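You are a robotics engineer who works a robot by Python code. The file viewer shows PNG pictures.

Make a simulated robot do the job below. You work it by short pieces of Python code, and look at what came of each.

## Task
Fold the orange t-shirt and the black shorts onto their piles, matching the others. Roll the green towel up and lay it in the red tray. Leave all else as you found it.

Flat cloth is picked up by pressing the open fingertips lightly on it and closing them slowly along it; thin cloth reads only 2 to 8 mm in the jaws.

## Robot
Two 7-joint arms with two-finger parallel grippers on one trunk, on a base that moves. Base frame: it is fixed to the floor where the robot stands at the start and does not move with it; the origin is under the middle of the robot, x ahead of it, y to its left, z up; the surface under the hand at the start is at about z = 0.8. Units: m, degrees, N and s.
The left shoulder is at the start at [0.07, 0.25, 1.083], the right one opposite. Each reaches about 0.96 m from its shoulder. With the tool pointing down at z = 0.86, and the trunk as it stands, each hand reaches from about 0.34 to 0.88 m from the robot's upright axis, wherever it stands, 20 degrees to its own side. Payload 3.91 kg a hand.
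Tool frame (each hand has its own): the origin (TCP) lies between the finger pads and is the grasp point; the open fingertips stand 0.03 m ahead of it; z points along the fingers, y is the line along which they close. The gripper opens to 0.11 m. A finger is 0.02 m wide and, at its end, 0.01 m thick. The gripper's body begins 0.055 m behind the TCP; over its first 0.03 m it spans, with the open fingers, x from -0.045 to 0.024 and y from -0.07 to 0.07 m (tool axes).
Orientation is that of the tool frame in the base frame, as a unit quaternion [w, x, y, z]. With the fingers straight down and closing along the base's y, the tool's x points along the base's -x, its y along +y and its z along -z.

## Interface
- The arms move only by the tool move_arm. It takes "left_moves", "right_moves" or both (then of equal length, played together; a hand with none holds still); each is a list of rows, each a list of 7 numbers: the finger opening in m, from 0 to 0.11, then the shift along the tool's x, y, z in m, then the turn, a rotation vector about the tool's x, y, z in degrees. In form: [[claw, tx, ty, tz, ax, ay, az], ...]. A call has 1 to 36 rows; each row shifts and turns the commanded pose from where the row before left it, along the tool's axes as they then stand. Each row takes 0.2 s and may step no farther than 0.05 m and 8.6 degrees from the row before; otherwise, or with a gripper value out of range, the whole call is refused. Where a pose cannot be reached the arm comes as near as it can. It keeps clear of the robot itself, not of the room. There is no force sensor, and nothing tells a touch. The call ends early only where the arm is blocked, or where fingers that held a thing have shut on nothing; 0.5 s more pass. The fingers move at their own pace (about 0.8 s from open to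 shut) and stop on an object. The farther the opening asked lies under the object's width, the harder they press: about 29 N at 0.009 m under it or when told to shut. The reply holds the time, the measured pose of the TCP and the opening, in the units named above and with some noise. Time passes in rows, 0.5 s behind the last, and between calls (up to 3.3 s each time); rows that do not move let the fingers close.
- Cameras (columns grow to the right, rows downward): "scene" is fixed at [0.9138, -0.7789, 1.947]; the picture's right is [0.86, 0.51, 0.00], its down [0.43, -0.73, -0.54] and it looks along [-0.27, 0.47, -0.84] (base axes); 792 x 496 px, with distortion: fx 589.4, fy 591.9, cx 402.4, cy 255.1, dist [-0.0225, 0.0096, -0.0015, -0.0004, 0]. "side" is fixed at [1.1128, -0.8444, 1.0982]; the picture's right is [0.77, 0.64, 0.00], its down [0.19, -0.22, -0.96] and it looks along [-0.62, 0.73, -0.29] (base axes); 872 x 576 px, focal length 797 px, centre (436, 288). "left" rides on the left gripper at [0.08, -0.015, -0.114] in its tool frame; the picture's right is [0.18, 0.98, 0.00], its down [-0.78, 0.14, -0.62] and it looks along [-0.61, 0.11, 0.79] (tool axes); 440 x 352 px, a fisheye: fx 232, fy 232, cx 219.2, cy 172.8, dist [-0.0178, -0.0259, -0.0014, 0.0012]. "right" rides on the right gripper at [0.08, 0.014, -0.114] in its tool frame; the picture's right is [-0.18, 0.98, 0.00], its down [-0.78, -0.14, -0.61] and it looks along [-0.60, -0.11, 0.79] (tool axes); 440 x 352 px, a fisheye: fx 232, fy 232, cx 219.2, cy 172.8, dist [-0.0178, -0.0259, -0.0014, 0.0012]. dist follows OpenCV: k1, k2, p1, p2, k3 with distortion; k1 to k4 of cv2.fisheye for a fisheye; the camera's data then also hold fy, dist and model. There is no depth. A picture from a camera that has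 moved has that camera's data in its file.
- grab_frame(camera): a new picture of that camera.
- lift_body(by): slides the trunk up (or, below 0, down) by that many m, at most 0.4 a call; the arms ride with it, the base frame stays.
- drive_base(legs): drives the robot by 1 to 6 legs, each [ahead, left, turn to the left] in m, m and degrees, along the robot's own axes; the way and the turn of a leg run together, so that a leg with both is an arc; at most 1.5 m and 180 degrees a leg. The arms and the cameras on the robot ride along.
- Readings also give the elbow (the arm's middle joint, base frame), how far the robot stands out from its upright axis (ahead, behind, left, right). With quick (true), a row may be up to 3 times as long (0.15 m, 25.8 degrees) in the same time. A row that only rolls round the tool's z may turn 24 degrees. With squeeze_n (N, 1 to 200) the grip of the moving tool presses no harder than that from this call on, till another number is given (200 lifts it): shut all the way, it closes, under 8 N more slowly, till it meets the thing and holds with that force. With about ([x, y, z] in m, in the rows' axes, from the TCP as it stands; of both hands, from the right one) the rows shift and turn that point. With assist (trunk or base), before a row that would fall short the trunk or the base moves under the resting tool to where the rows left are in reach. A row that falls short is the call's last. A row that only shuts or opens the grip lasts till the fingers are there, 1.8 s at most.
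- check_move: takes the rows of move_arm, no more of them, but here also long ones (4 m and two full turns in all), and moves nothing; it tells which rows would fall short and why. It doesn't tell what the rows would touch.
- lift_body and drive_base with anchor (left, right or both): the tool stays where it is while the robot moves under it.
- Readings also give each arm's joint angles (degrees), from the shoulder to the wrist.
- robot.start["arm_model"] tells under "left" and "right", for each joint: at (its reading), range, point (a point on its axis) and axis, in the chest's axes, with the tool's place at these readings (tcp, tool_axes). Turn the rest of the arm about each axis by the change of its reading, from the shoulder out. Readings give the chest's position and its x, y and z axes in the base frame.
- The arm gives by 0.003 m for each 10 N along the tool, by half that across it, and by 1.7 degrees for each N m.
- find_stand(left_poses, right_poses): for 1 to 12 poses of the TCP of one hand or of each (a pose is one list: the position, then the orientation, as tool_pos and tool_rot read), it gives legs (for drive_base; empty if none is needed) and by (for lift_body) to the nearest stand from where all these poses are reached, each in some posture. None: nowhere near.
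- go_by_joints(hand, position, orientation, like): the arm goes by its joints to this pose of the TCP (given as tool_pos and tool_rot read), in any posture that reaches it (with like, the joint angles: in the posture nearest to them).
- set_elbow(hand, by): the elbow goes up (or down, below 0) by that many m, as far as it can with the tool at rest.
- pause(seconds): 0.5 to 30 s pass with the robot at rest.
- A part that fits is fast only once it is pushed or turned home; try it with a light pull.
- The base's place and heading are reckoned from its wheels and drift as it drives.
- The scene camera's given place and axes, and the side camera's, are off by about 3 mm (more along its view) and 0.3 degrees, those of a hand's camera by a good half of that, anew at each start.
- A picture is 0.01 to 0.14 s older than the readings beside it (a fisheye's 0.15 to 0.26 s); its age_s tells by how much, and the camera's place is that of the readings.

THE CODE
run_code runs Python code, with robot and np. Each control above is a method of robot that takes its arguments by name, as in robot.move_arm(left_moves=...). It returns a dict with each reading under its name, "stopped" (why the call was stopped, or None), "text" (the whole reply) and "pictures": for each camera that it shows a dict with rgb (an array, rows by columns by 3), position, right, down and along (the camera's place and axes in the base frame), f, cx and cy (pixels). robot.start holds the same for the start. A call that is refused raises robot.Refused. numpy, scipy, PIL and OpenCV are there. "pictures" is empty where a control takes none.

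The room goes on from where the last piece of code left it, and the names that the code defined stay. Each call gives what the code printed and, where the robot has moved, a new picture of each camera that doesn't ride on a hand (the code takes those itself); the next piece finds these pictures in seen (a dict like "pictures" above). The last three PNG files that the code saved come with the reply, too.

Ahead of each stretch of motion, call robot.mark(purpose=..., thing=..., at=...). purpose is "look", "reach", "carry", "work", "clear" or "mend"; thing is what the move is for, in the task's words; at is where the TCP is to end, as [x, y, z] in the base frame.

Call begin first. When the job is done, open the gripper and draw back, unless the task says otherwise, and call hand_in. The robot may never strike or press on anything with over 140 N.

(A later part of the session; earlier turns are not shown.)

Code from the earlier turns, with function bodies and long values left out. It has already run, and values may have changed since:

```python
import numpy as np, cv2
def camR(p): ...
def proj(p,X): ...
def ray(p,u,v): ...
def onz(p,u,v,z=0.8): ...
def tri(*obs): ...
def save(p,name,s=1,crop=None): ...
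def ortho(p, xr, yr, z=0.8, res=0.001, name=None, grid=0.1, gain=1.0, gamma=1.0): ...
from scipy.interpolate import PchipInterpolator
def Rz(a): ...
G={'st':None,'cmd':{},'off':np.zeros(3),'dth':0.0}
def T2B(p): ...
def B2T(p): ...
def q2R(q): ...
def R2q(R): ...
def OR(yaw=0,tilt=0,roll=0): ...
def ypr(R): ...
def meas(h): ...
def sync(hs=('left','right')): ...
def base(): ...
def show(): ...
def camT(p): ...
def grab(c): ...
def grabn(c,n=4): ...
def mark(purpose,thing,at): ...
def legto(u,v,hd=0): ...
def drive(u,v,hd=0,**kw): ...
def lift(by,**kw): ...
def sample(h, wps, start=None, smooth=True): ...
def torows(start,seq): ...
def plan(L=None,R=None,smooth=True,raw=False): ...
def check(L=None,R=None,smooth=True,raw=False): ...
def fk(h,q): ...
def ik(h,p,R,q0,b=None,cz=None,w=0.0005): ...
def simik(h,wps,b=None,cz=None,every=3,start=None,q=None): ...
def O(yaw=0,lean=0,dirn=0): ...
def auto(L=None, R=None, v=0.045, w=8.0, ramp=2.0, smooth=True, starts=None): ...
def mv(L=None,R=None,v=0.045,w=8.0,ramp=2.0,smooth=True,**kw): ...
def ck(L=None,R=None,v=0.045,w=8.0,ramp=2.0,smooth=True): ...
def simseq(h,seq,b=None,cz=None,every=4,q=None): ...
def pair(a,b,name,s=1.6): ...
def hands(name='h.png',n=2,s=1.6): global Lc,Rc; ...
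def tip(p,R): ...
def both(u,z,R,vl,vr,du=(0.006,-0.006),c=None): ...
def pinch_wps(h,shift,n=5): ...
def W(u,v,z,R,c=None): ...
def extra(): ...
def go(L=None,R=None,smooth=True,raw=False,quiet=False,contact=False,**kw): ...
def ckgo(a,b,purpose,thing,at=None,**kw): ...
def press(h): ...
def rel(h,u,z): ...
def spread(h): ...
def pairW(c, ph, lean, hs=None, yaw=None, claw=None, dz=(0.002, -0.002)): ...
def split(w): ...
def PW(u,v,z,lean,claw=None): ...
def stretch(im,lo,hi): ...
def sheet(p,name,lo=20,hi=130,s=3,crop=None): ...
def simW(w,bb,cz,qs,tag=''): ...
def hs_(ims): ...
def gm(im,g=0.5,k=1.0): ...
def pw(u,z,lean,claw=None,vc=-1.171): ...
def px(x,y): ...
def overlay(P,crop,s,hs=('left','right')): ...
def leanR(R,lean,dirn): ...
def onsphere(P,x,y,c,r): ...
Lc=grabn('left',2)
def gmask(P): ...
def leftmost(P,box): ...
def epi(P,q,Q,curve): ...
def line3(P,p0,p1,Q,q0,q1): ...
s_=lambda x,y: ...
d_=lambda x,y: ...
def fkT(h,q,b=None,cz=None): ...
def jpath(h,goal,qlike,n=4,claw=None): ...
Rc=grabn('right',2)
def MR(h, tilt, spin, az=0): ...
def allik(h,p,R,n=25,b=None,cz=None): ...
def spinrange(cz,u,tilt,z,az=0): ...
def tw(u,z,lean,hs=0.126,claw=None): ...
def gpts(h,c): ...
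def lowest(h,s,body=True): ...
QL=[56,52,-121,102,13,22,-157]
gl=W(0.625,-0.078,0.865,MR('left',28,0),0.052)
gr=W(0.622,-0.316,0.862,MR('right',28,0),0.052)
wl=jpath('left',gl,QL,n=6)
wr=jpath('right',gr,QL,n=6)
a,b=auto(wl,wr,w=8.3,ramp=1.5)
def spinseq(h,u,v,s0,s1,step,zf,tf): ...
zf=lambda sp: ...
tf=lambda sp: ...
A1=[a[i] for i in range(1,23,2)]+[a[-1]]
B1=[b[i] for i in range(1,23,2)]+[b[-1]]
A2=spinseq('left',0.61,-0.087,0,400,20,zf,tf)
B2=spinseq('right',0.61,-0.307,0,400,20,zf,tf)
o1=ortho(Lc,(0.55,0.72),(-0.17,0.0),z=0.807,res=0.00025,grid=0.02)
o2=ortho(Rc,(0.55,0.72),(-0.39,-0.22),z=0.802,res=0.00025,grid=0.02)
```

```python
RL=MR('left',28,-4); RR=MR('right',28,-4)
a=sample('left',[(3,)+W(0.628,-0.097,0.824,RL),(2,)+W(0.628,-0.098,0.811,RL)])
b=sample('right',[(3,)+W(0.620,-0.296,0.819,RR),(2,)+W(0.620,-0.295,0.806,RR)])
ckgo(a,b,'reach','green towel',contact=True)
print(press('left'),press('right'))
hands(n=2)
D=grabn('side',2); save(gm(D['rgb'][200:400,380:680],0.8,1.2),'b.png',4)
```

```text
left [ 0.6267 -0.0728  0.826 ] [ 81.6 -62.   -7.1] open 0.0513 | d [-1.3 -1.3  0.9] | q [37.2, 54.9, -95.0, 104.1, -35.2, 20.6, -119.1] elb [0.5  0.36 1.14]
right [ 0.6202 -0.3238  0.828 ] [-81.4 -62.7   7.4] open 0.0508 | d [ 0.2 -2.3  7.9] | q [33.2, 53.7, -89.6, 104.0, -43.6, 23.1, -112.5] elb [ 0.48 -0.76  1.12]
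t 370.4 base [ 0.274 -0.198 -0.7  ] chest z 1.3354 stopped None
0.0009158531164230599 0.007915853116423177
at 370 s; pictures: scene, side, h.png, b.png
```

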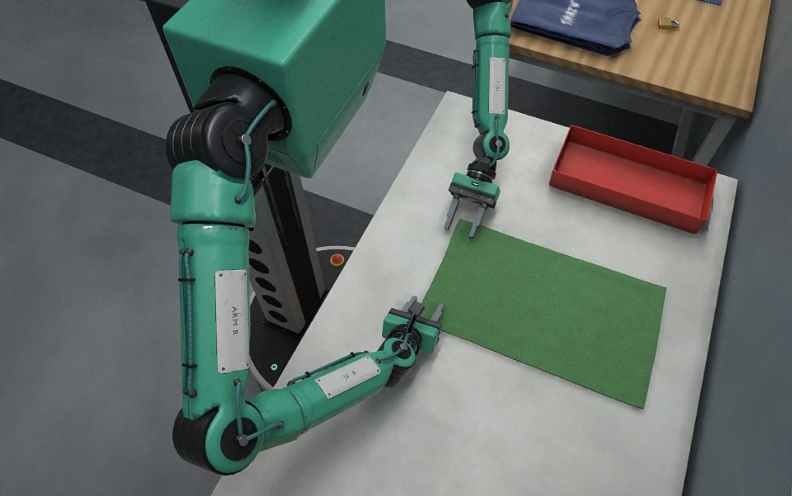

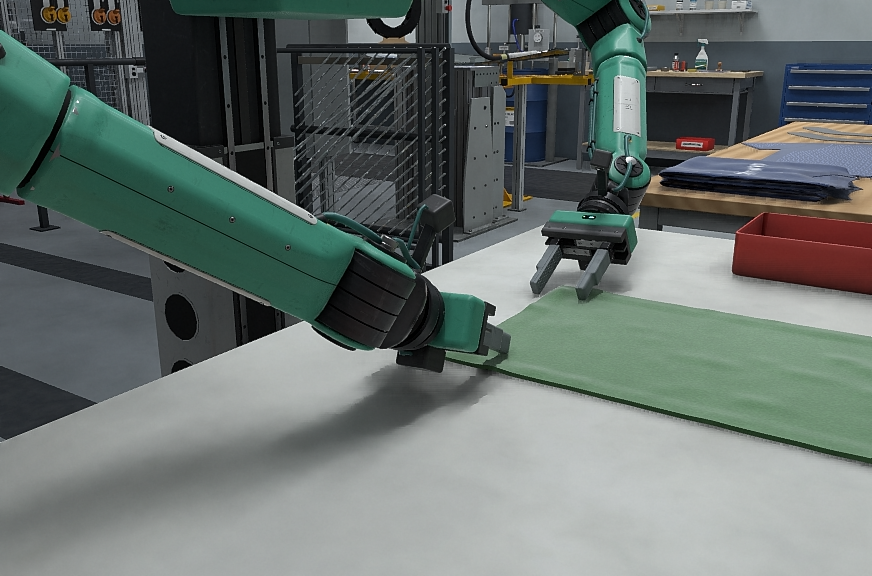

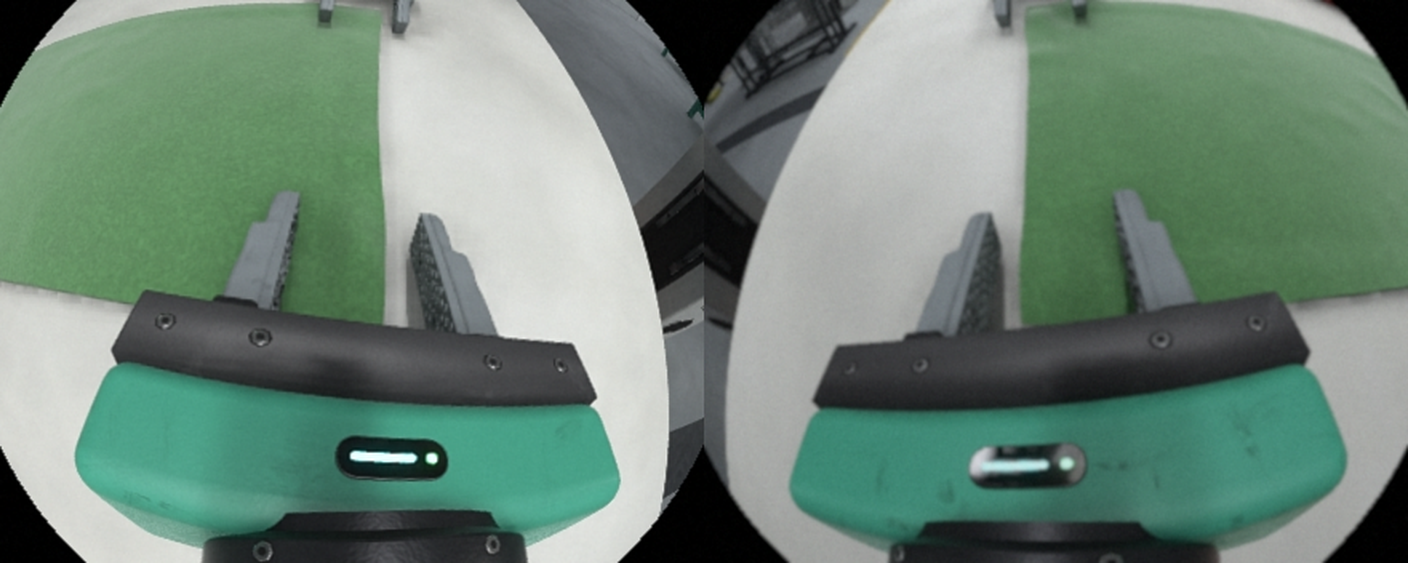

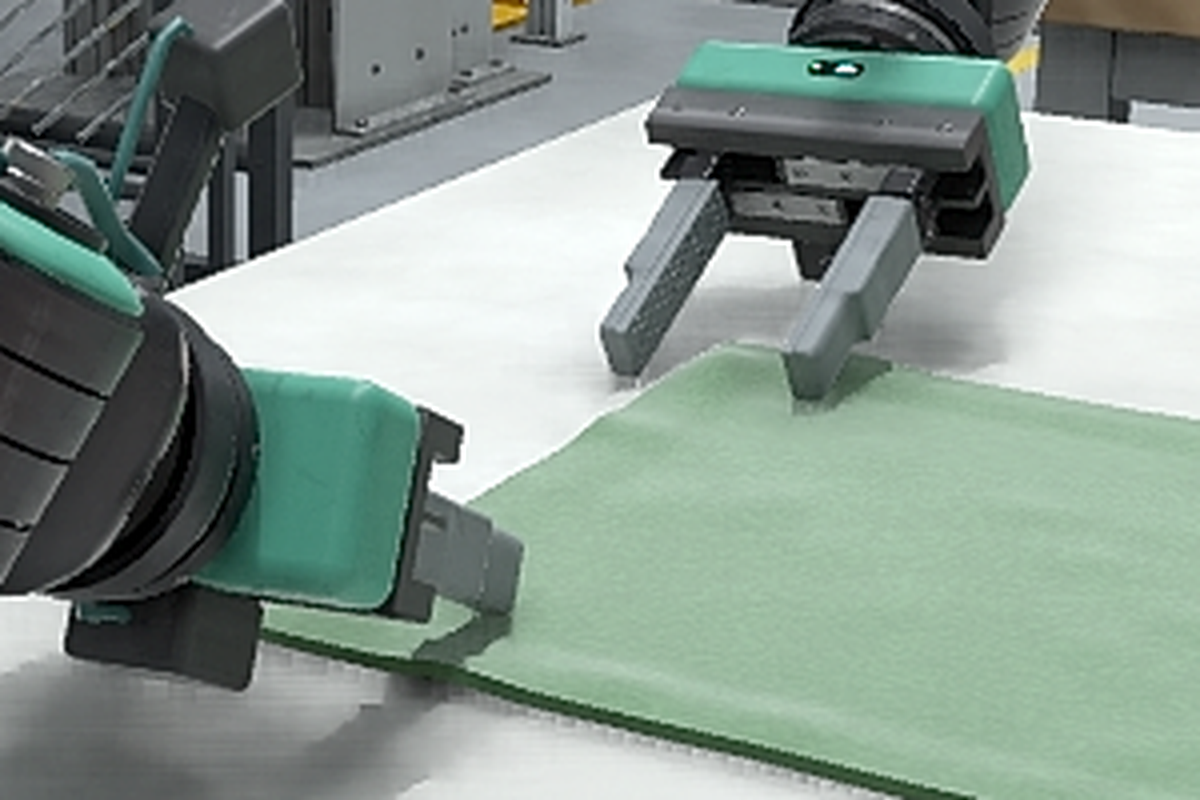

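```python
mark('reach','green towel',G['cmd']['left'][0]+[0.023,0,-0.006])
go([(2,G['cmd']['left'][0]+[0,0,-0.0065])],[(2,G['cmd']['right'][0]+[0,0,0.004])],contact=True,quiet=True)
pl,pr=press('left'),press('right'); print(pl,pr)
if pl>0.002 and pr>0.002:
    go(pinch_wps('left',[0.023,0,0],6),pinch_wps('right',[0.023,0,0],6),contact=True,smooth=False)
hands(n=2)
D=grabn('side',2); save(gm(D['rgb'][200:400,380:680],0.8,1.2),'b.png',4)
```

```text
0.006715853116423087 0.0040158531164231626
left [ 0.6478 -0.0733  0.8259] [ 81.  -63.2  -7.5] open 0.0054 | d [-3.2 -1.8  7.3] | q [38.2, 53.4, -94.0, 100.8, -32.2, 23.9, -120.7] elb [0.51 0.36 1.14]
right [ 0.6414 -0.3225  0.828 ] [-80.9 -62.5   8.2] open 0.009 | d [-1.6 -1.   3.9] | q [35.8, 52.3, -90.3, 101.6, -41.9, 24.2, -112.7] elb [ 0.49 -0.76  1.12]
t 372.8 base [ 0.274 -0.198 -0.7  ] chest z 1.3351 stopped None
at 373 s; pictures: scene, side, h.png, b.png
```

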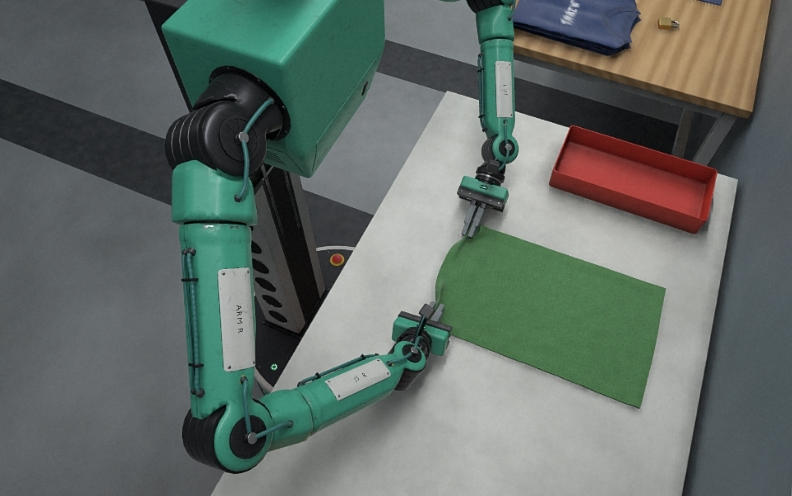

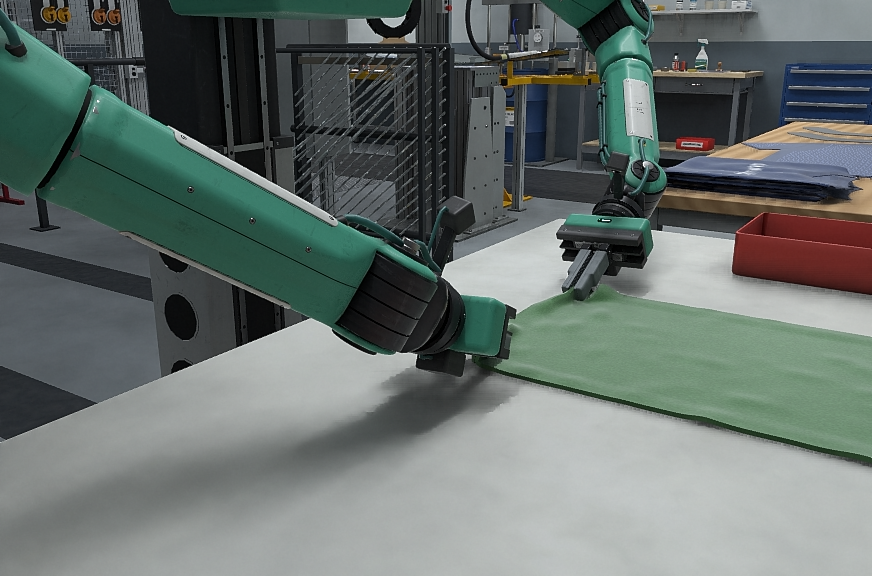

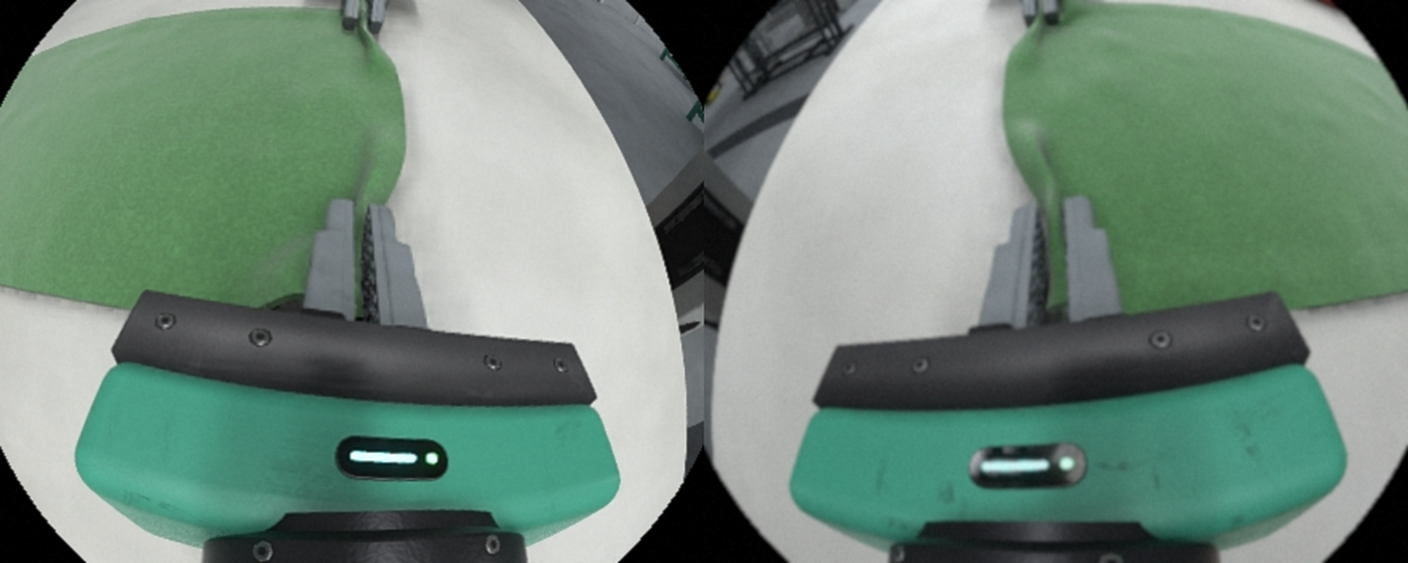

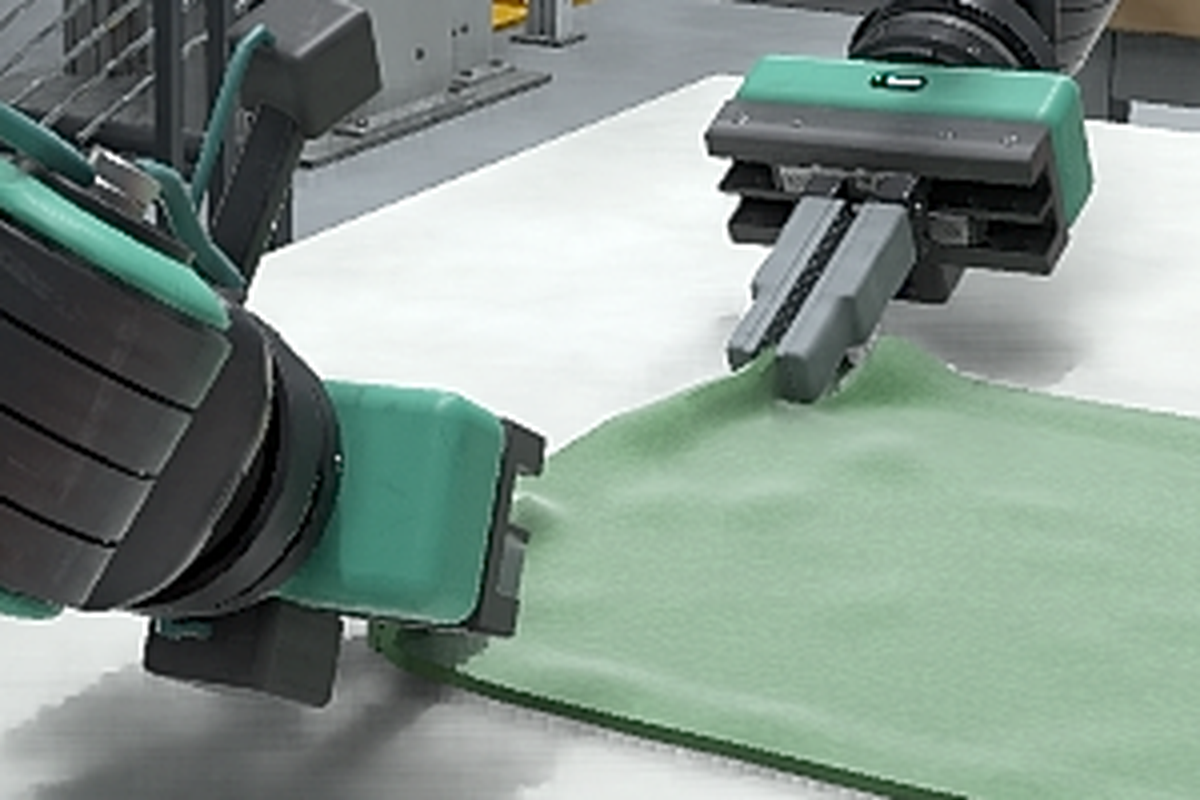

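```python
SP=[-4,30,60,90,150,210,270,300,330,360]
ZZ=PchipInterpolator(SP,[0.813,0.842,0.87,0.885,0.90,0.90,0.885,0.872,0.852,0.826])
TT=PchipInterpolator([-4,90,270,360],[28,14,14,23])
UU=PchipInterpolator([-4,90,180,270,360],[0.645,0.665,0.665,0.645,0.60])
HH=PchipInterpolator([-4,60,360],[0.0985,0.1035,0.1035])
VM=-0.1975
def spinrows(s0,s1,step=8.2,U=UU,Z=ZZ,T_=TT,H=HH,claw=0.0,ramp=2):
    n=int(np.ceil(abs(s1-s0)/step))+1
    i=np.arange(n)+0.5; sp=np.minimum(1,np.minimum(i,n-i)/ramp+0.2); sp=s0+(s1-s0)*np.cumsum(sp)/sp.sum()
    A=[];B=[]
    for s in sp:
        A.append(W(float(U(s))+0.003,VM+float(H(s)),float(Z(s))-0.001,MR('left',float(T_(s)),s),claw))
        B.append(W(float(U(s))-0.003,VM-float(H(s)),float(Z(s))+0.001,MR('right',float(T_(s)),s),claw))
    return A,B
a,b=spinrows(-4,360); print(np.round([lowest('left',s) for s in a],3))
a,b=spinrows(-4,130,step=8)
ckgo(a,b,'work','green towel',contact=True)
hands(n=2)
D=grabn('side',2); save(gm(D['rgb'][120:420,380:780],0.8,1.2),'b.png',3)
S=grabn('scene',2); save(gm(S['rgb'][160:400,380:660],0.8,1.2),'a.png',4)
```

```text
[0.814 0.81  0.806 0.804 0.802 0.804 0.807 0.811 0.815 0.82  0.827 0.835
 0.837 0.838 0.841 0.84  0.833 0.827 0.823 0.821 0.82  0.822 0.826 0.826
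 0.828 0.831 0.836 0.843 0.851 0.847 0.843 0.839 0.837 0.837 0.831 0.824
 0.818 0.814 0.811 0.809 0.808 0.809 0.81  0.813 0.815 0.817]
left [ 0.668  -0.0656  0.9044] [-168.4   39.    71.8] open 0.0054 | d [ 0.  -0.7  0.5] | q [59.9, 55.4, -116.8, 104.9, 12.5, 32.3, -20.8] elb [0.56 0.37 1.21]
right [ 0.6619 -0.3307  0.907 ] [168.6  38.1 -72.7] open 0.0046 | d [-0.1 -0.6  1.1] | q [55.2, 55.3, -110.2, 105.1, 4.6, 31.6, -15.2] elb [ 0.53 -0.77  1.19]
t 376.8 base [ 0.274 -0.198 -0.7  ] chest z 1.3346 stopped None
at 377 s; pictures: scene, side, h.png, b.png, a.png
```

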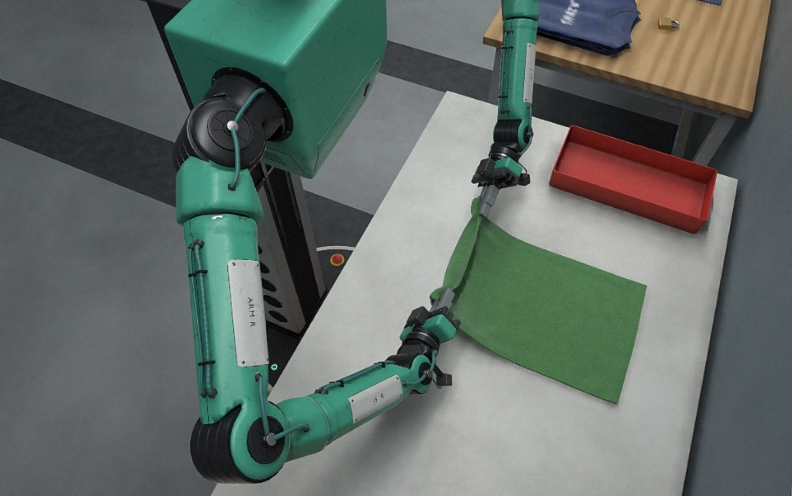

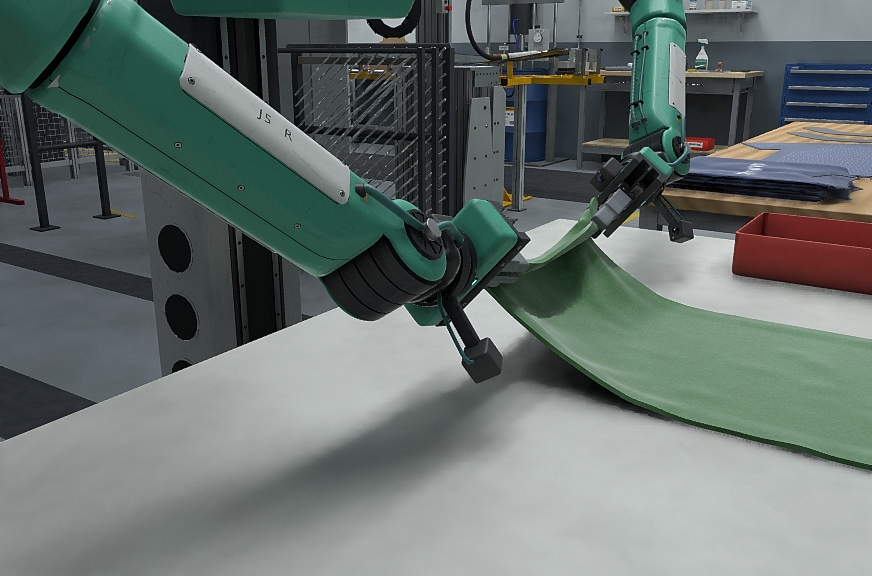

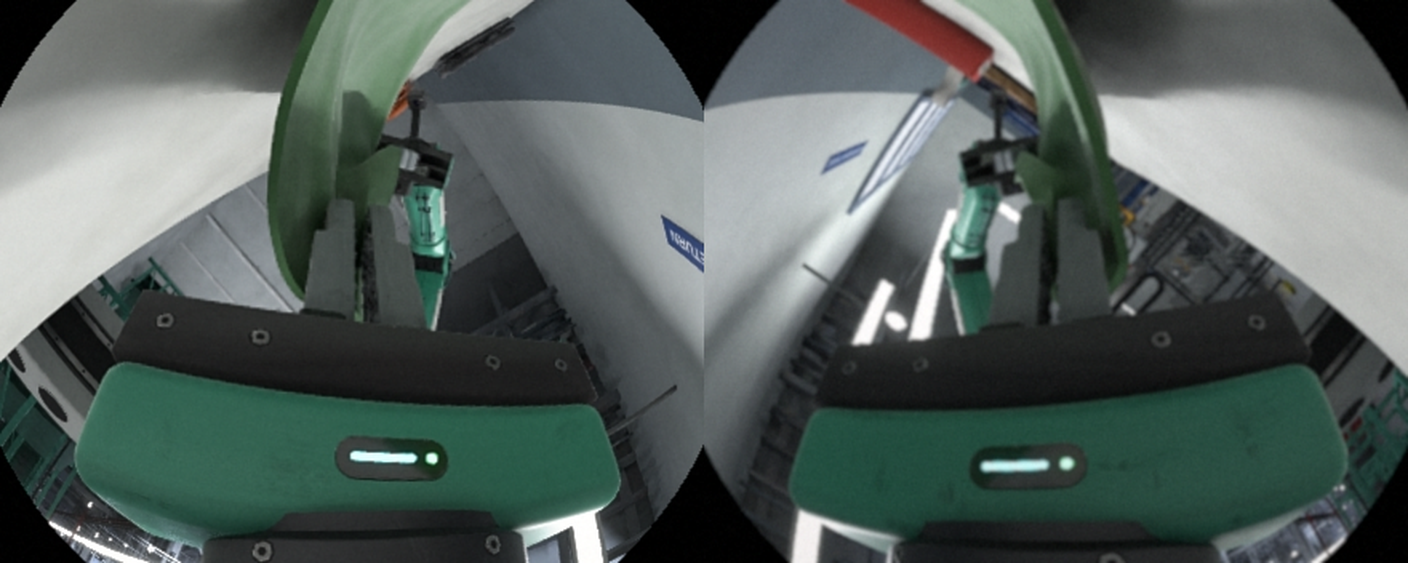

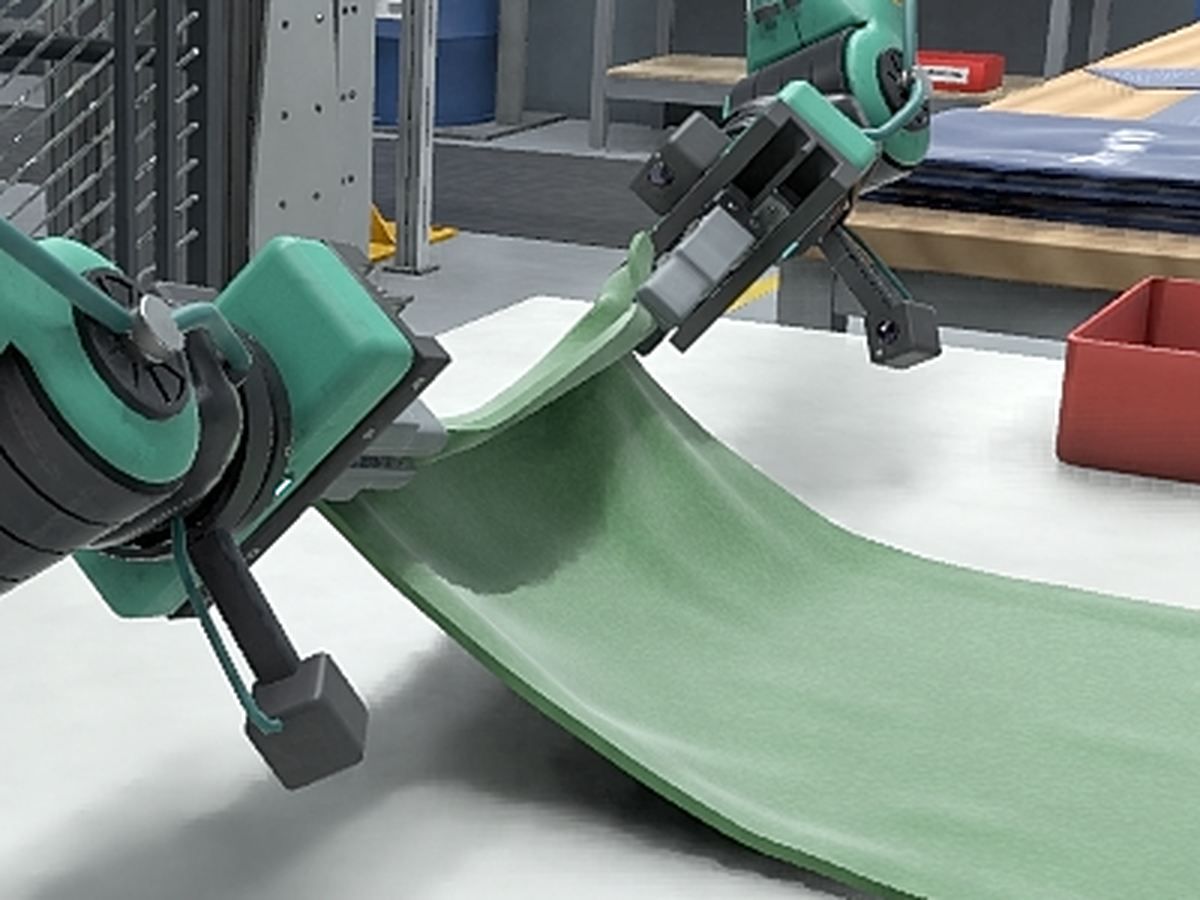

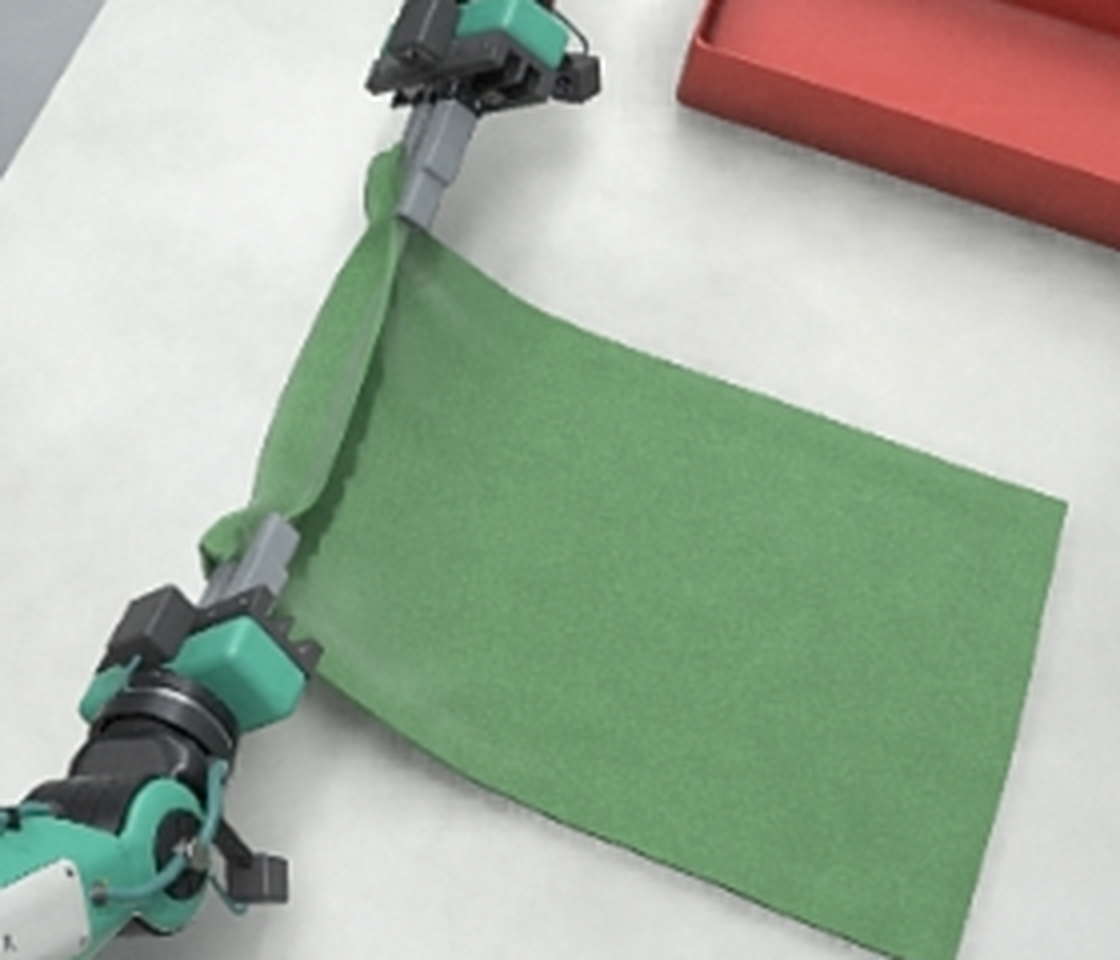

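```python
a,b=spinrows(130,270,step=8)
ckgo(a,b,'work','green towel',contact=True)
hands(n=2)
D=grabn('side',2); save(gm(D['rgb'][120:420,380:780],0.8,1.2),'b.png',3)
S=grabn('scene',2); save(gm(S['rgb'][160:400,380:660],0.8,1.2),'a.png',4)
```

```text
left [ 0.6485 -0.065   0.891 ] [  0.   -0.1 -76.2] open 0.0053 | d [ 0.5 -0.1 -0.3] | q [64.7, 52.8, -127.5, 105.2, 26.2, 34.2, 105.1] elb [0.58 0.36 1.21]
right [ 0.6426 -0.3316  0.8938] [ 0.   0.1 76.3] open 0.0044 | d [ 0.6 -1.5  0.5] | q [66.5, 50.8, -129.4, 105.4, 27.4, 34.1, 104.0] elb [ 0.57 -0.75  1.22]
t 381.2 base [ 0.274 -0.198 -0.7  ] chest z 1.3345 stopped None
at 381 s; pictures: scene, side, h.png, b.png, a.png
```

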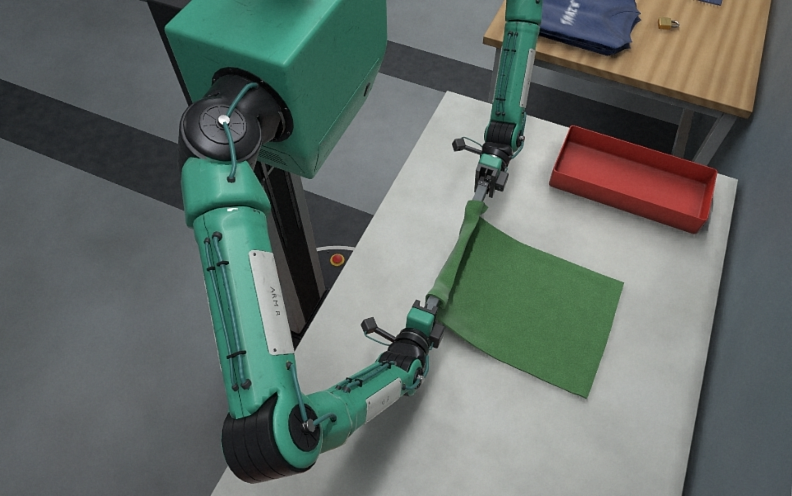

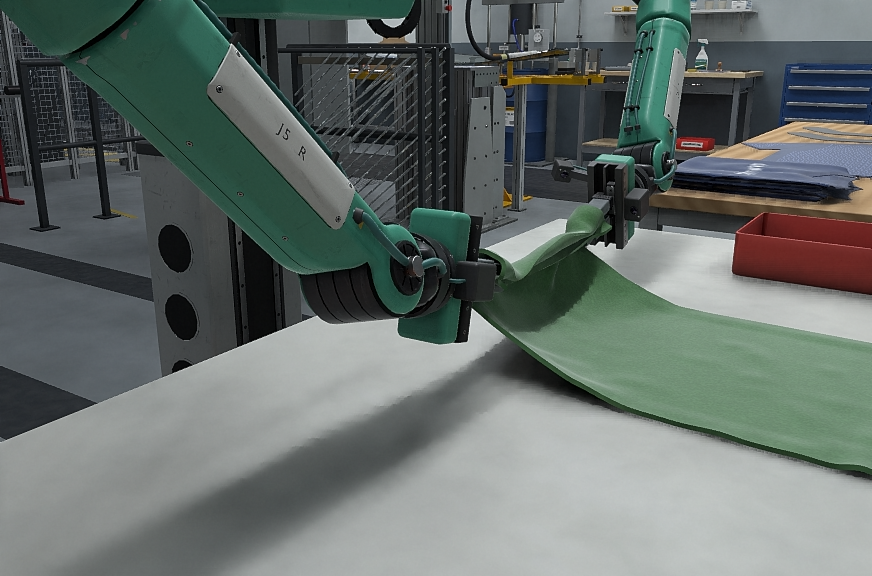

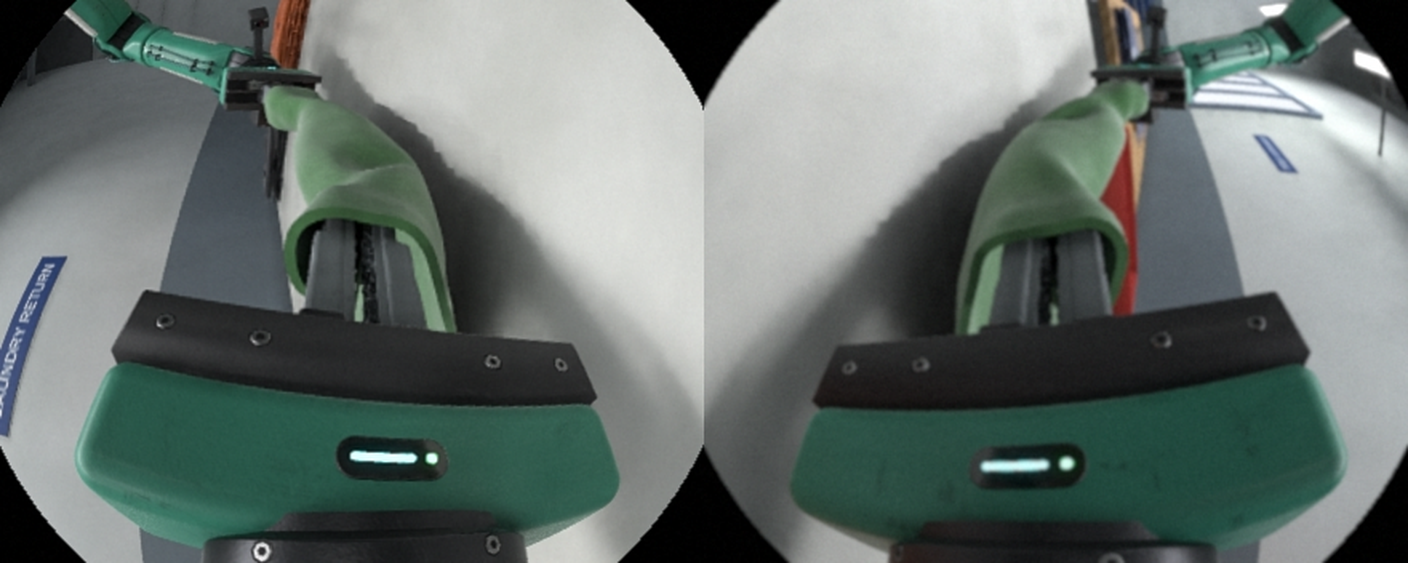

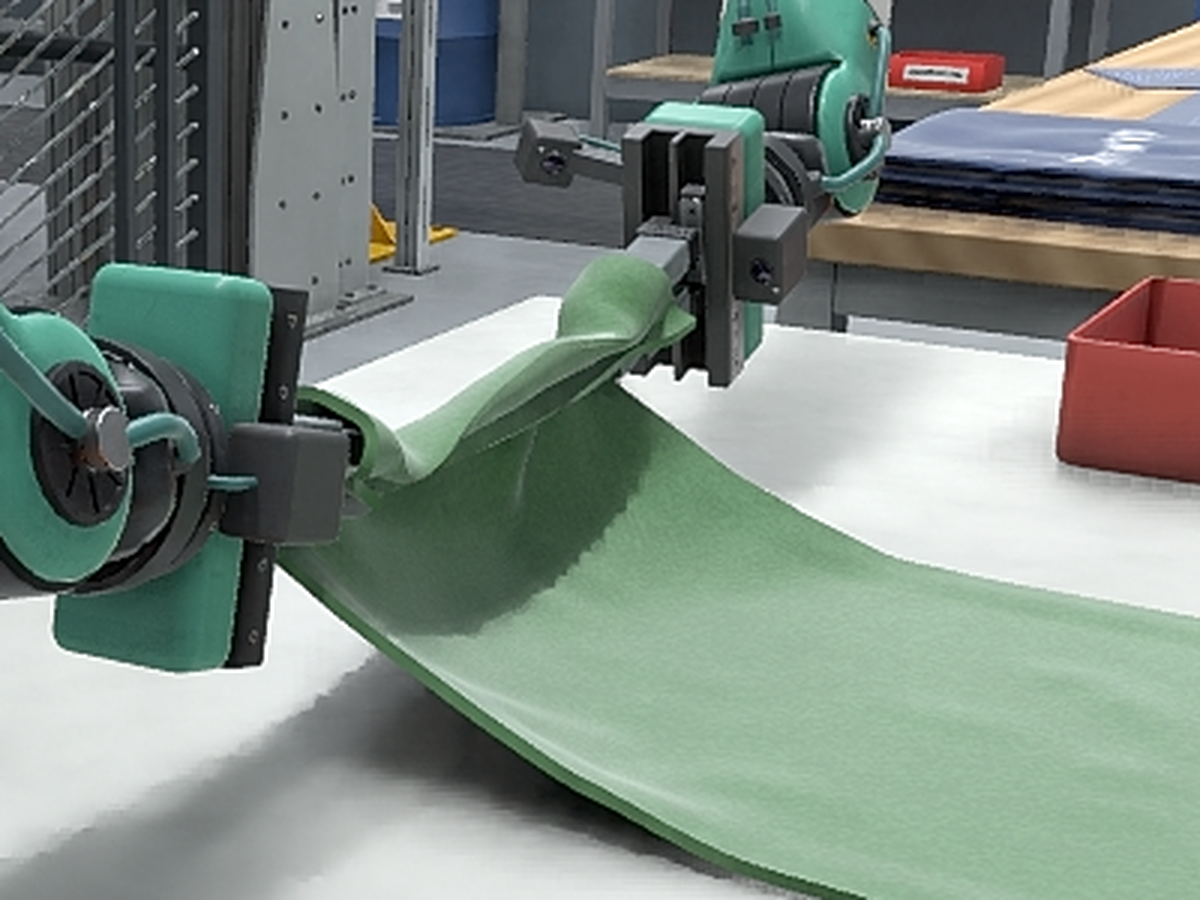

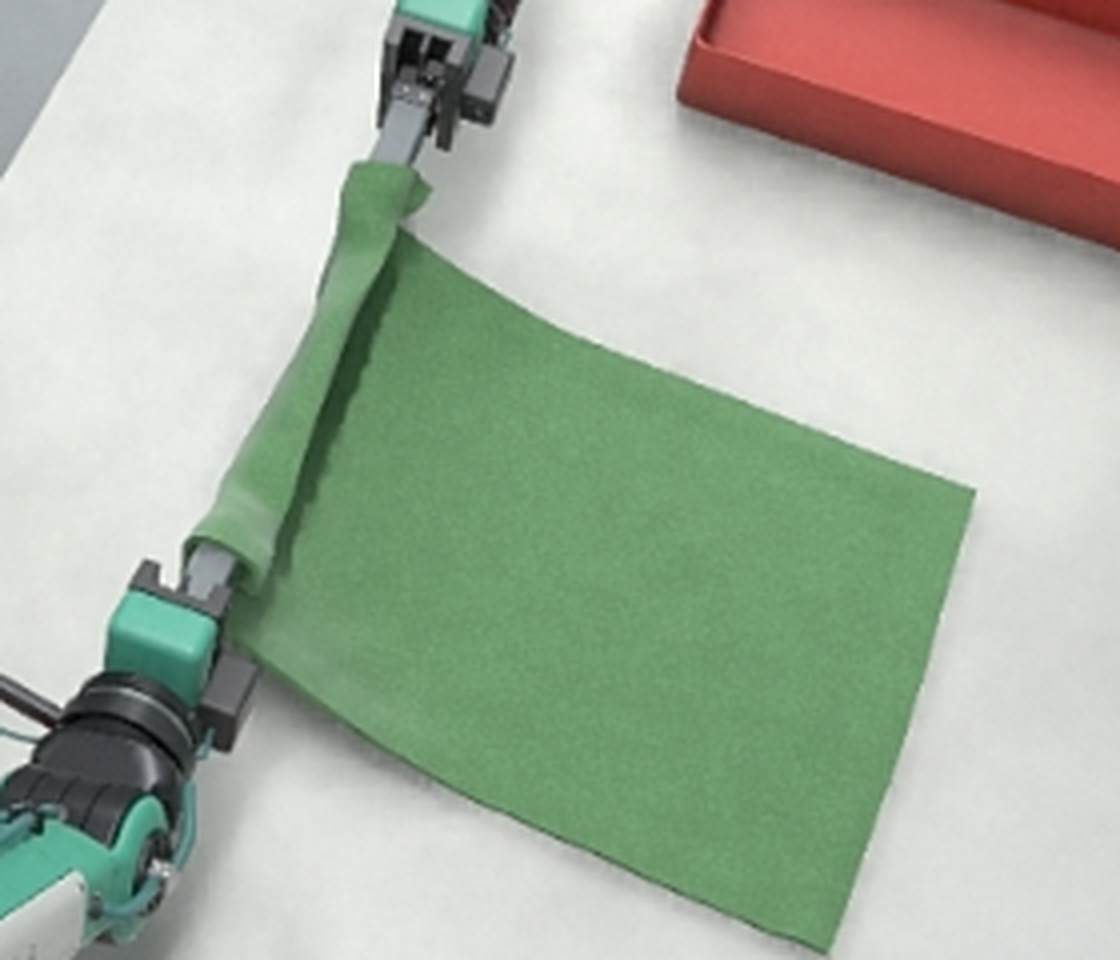

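```python
D=grabn('side',8); save(gm(D['rgb'][190:320,470:630],0.6,1.5),'b.png',8)
S=grabn('scene',8); save(gm(S['rgb'][190:330,410:520],0.7,1.4),'a.png',8)
Lc=grabn('left',5); Rc=grabn('right',5)
save(np.hstack([gm(Lc['rgb'][40:210,150:300],0.7,1.4),gm(Rc['rgb'][40:210,140:290],0.7,1.4)]),'c.png',5)
```

```text
at 381 s; pictures: b.png, a.png, c.png
```

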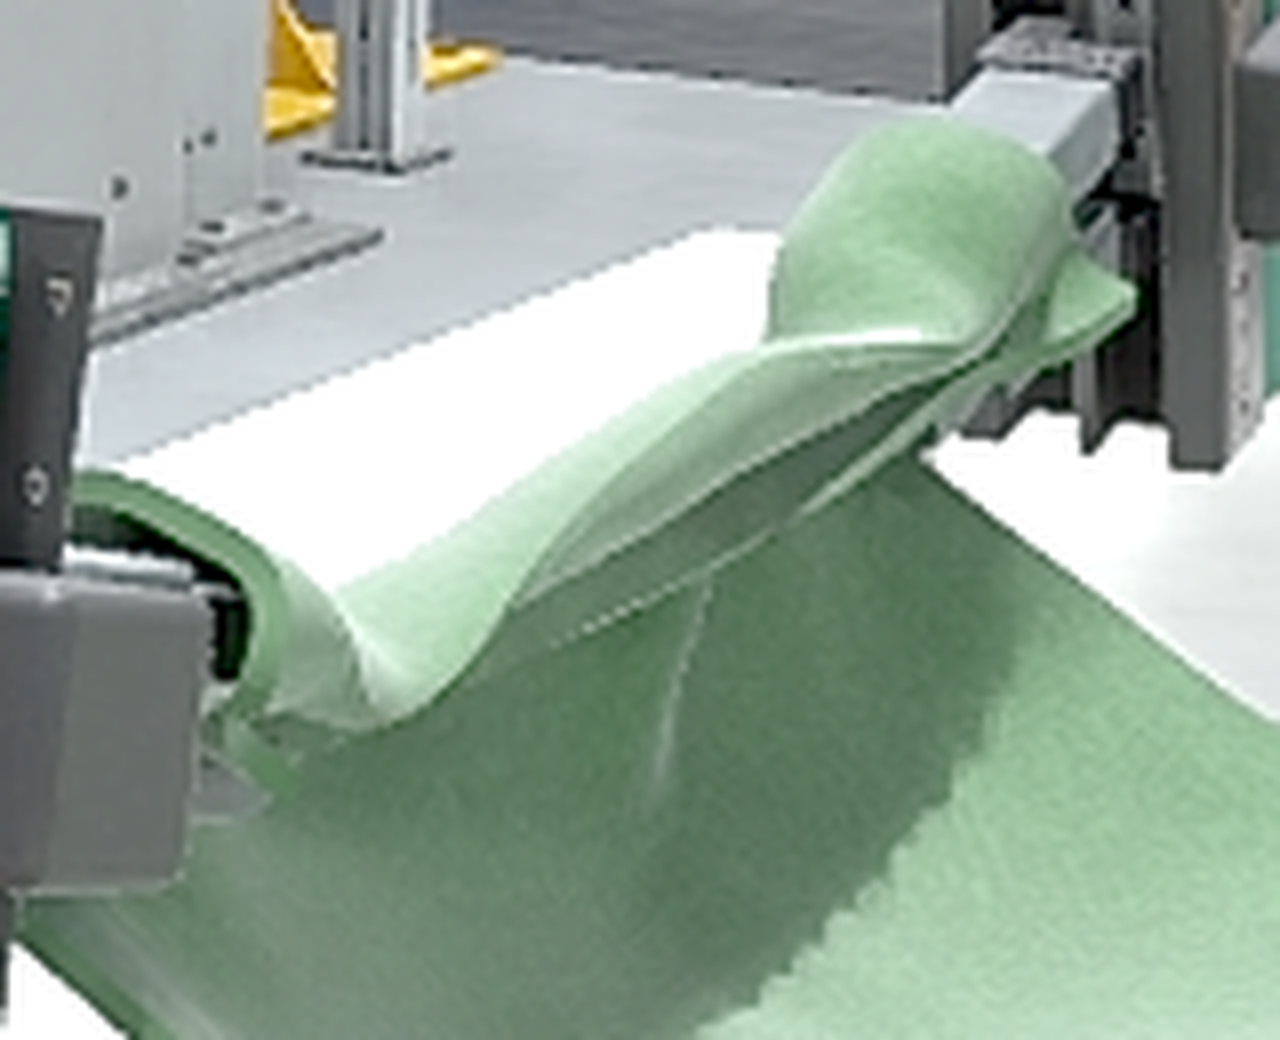

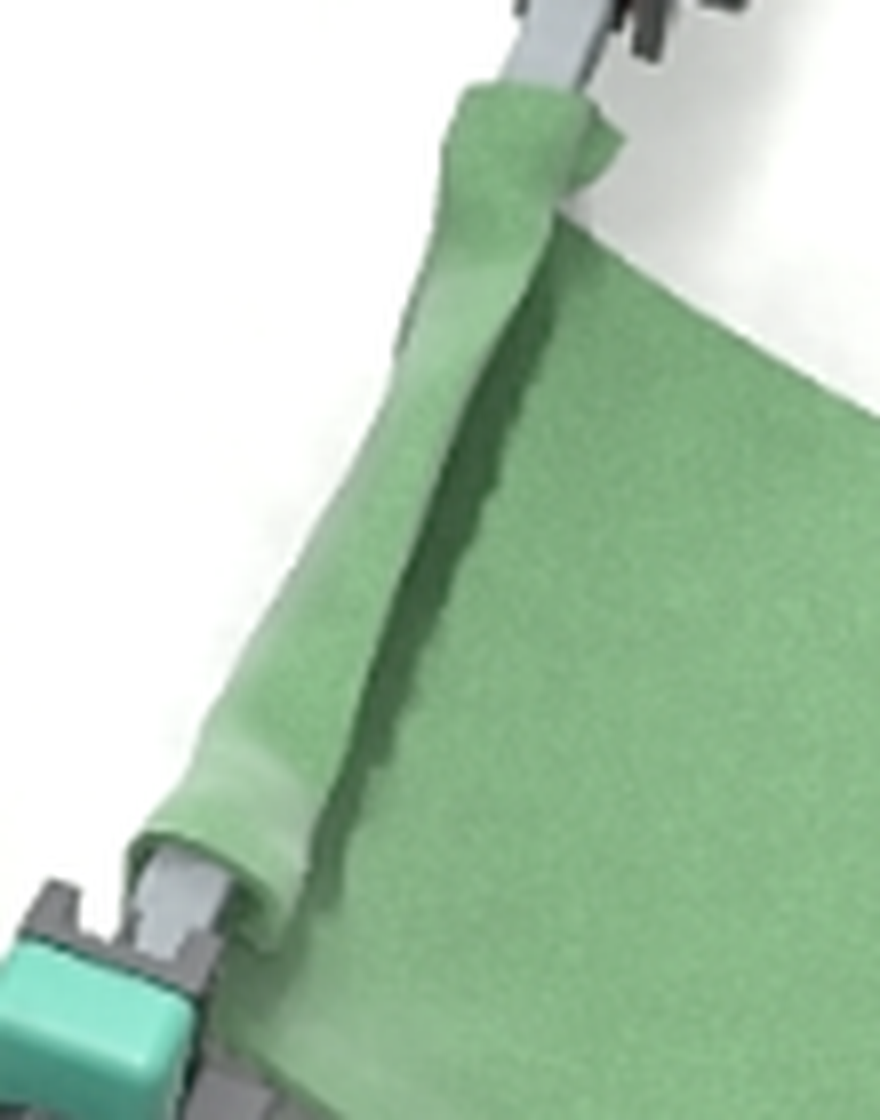

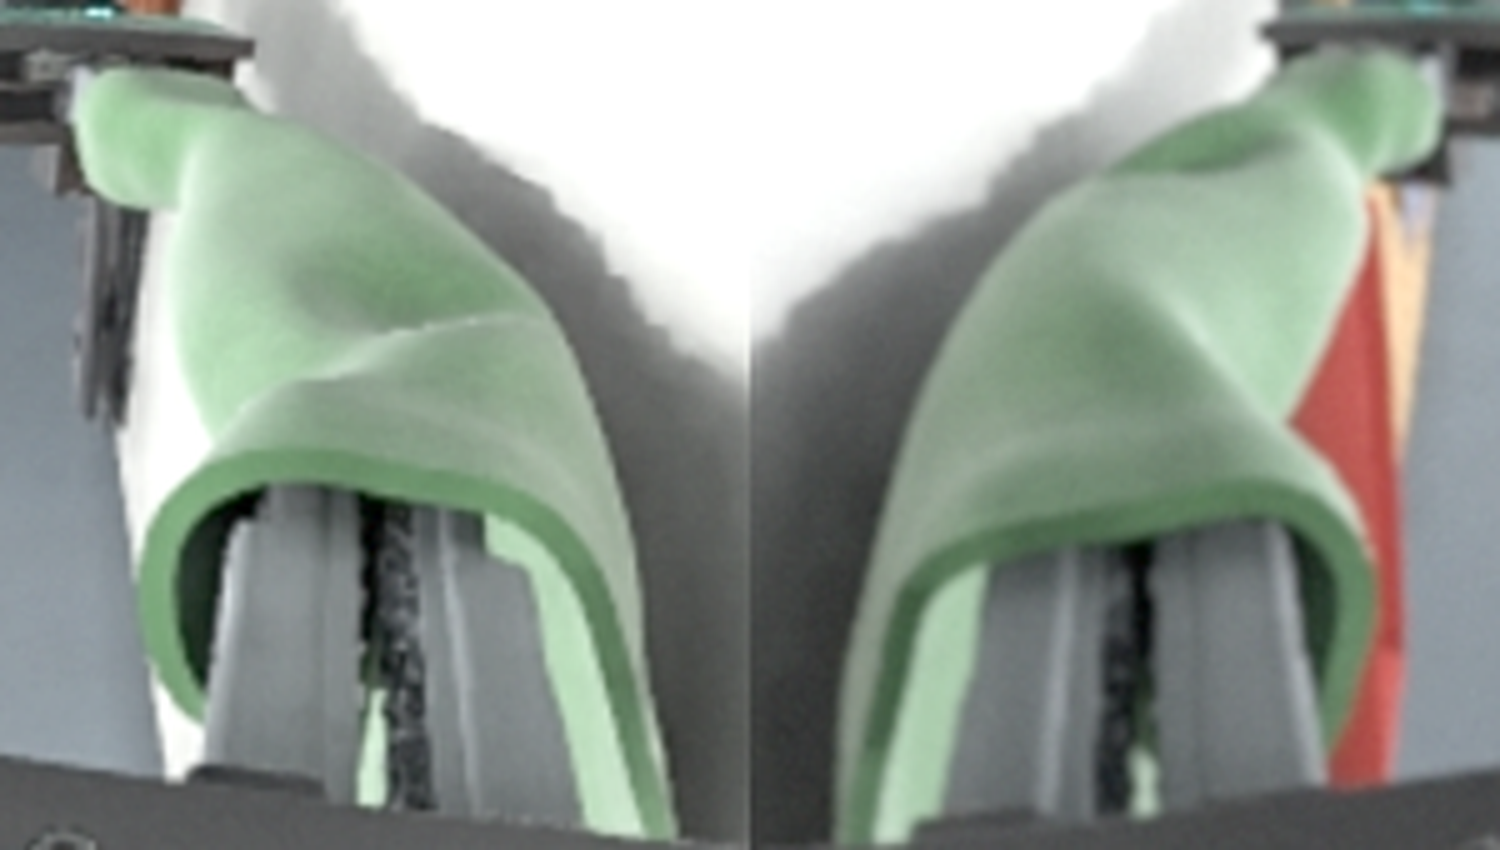

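```python
def endrows(smax,u1,tilt1,az1,z1=0.828,step=8):
    n=int(np.ceil((smax-270)/step))+2
    i=np.arange(n)+0.5; sp=np.minimum(1,np.minimum(i,n-i)/2+0.2); f=np.cumsum(sp)/sp.sum()
    A=[];B=[]
    for t in f:
        s=270+(smax-270)*t; tl=14+(tilt1-14)*t**1.5; az=az1*t**2; u=0.645+(u1-0.645)*t
        z=0.885+(z1-0.885)*t**1.6
        A.append(W(u+0.003,VM+0.1035,z-0.001,MR('left',tl,s,az),0.0)); B.append(W(u-0.003,VM-0.1035,z+0.001,MR('right',tl,s,az),0.0))
    return A,B
for args in ((360,0.62,24,0),(375,0.60,26,0),(390,0.60,30,6),(400,0.58,32,8)):
    a,b=endrows(*args); print(args,'low',round(min(lowest('left',s) for s in a),3)); r=check(a,b,raw=True)
```

```text
(360, 0.62, 24, 0) low 0.813
left rows 14 max step 0.006 turn 7.1
right rows 14 max step 0.006 turn 7.1
every row is in reach
(375, 0.6, 26, 0) low 0.809
left rows 16 max step 0.006 turn 7.2
right rows 16 max step 0.006 turn 7.2
left hand would fall short: row 15 (row 15: joint 3, 7 at its end (1 is at the shoulder); short by 0.004 m and 5.0 degrees; another posture of the arm reaches the last pose; with assist the robot looks for a place from which the rows are in reach)
right hand would fall short: row 15 (row 15: joint 3, 7 at its end (1 is at the shoulder); short by 0.003 m and 4.0 degrees; another posture of the arm reaches the last pose; with assist the robot looks for a place from which the rows are in reach)
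(390, 0.6, 30, 6) low 0.805
left rows 17 max step 0.006 turn 8.0
right rows 17 max step 0.006 turn 8.0
left hand would fall short: row 16 (row 16: joint 3, 7 at its end (1 is at the shoulder); short by 0.003 m and 4.0 degrees; another posture of the arm reaches the last pose; with assist the robot looks for a place from which the rows are in reach)
right hand would fall short: row 17 (row 17: joint 3, 7 at its end (1 is at the shoulder); short by 0.003 m and 4.0 degrees; another posture of the arm reaches the last pose; with assist the robot looks for a place from which the rows are in reach)
(400, 0.58, 32, 8) low 0.805
left rows 19 max step 0.006 turn 7.9
right rows 19 max step 0.006 turn 7.9
every row is in reach
at 381 s; pictures: scene, side
```

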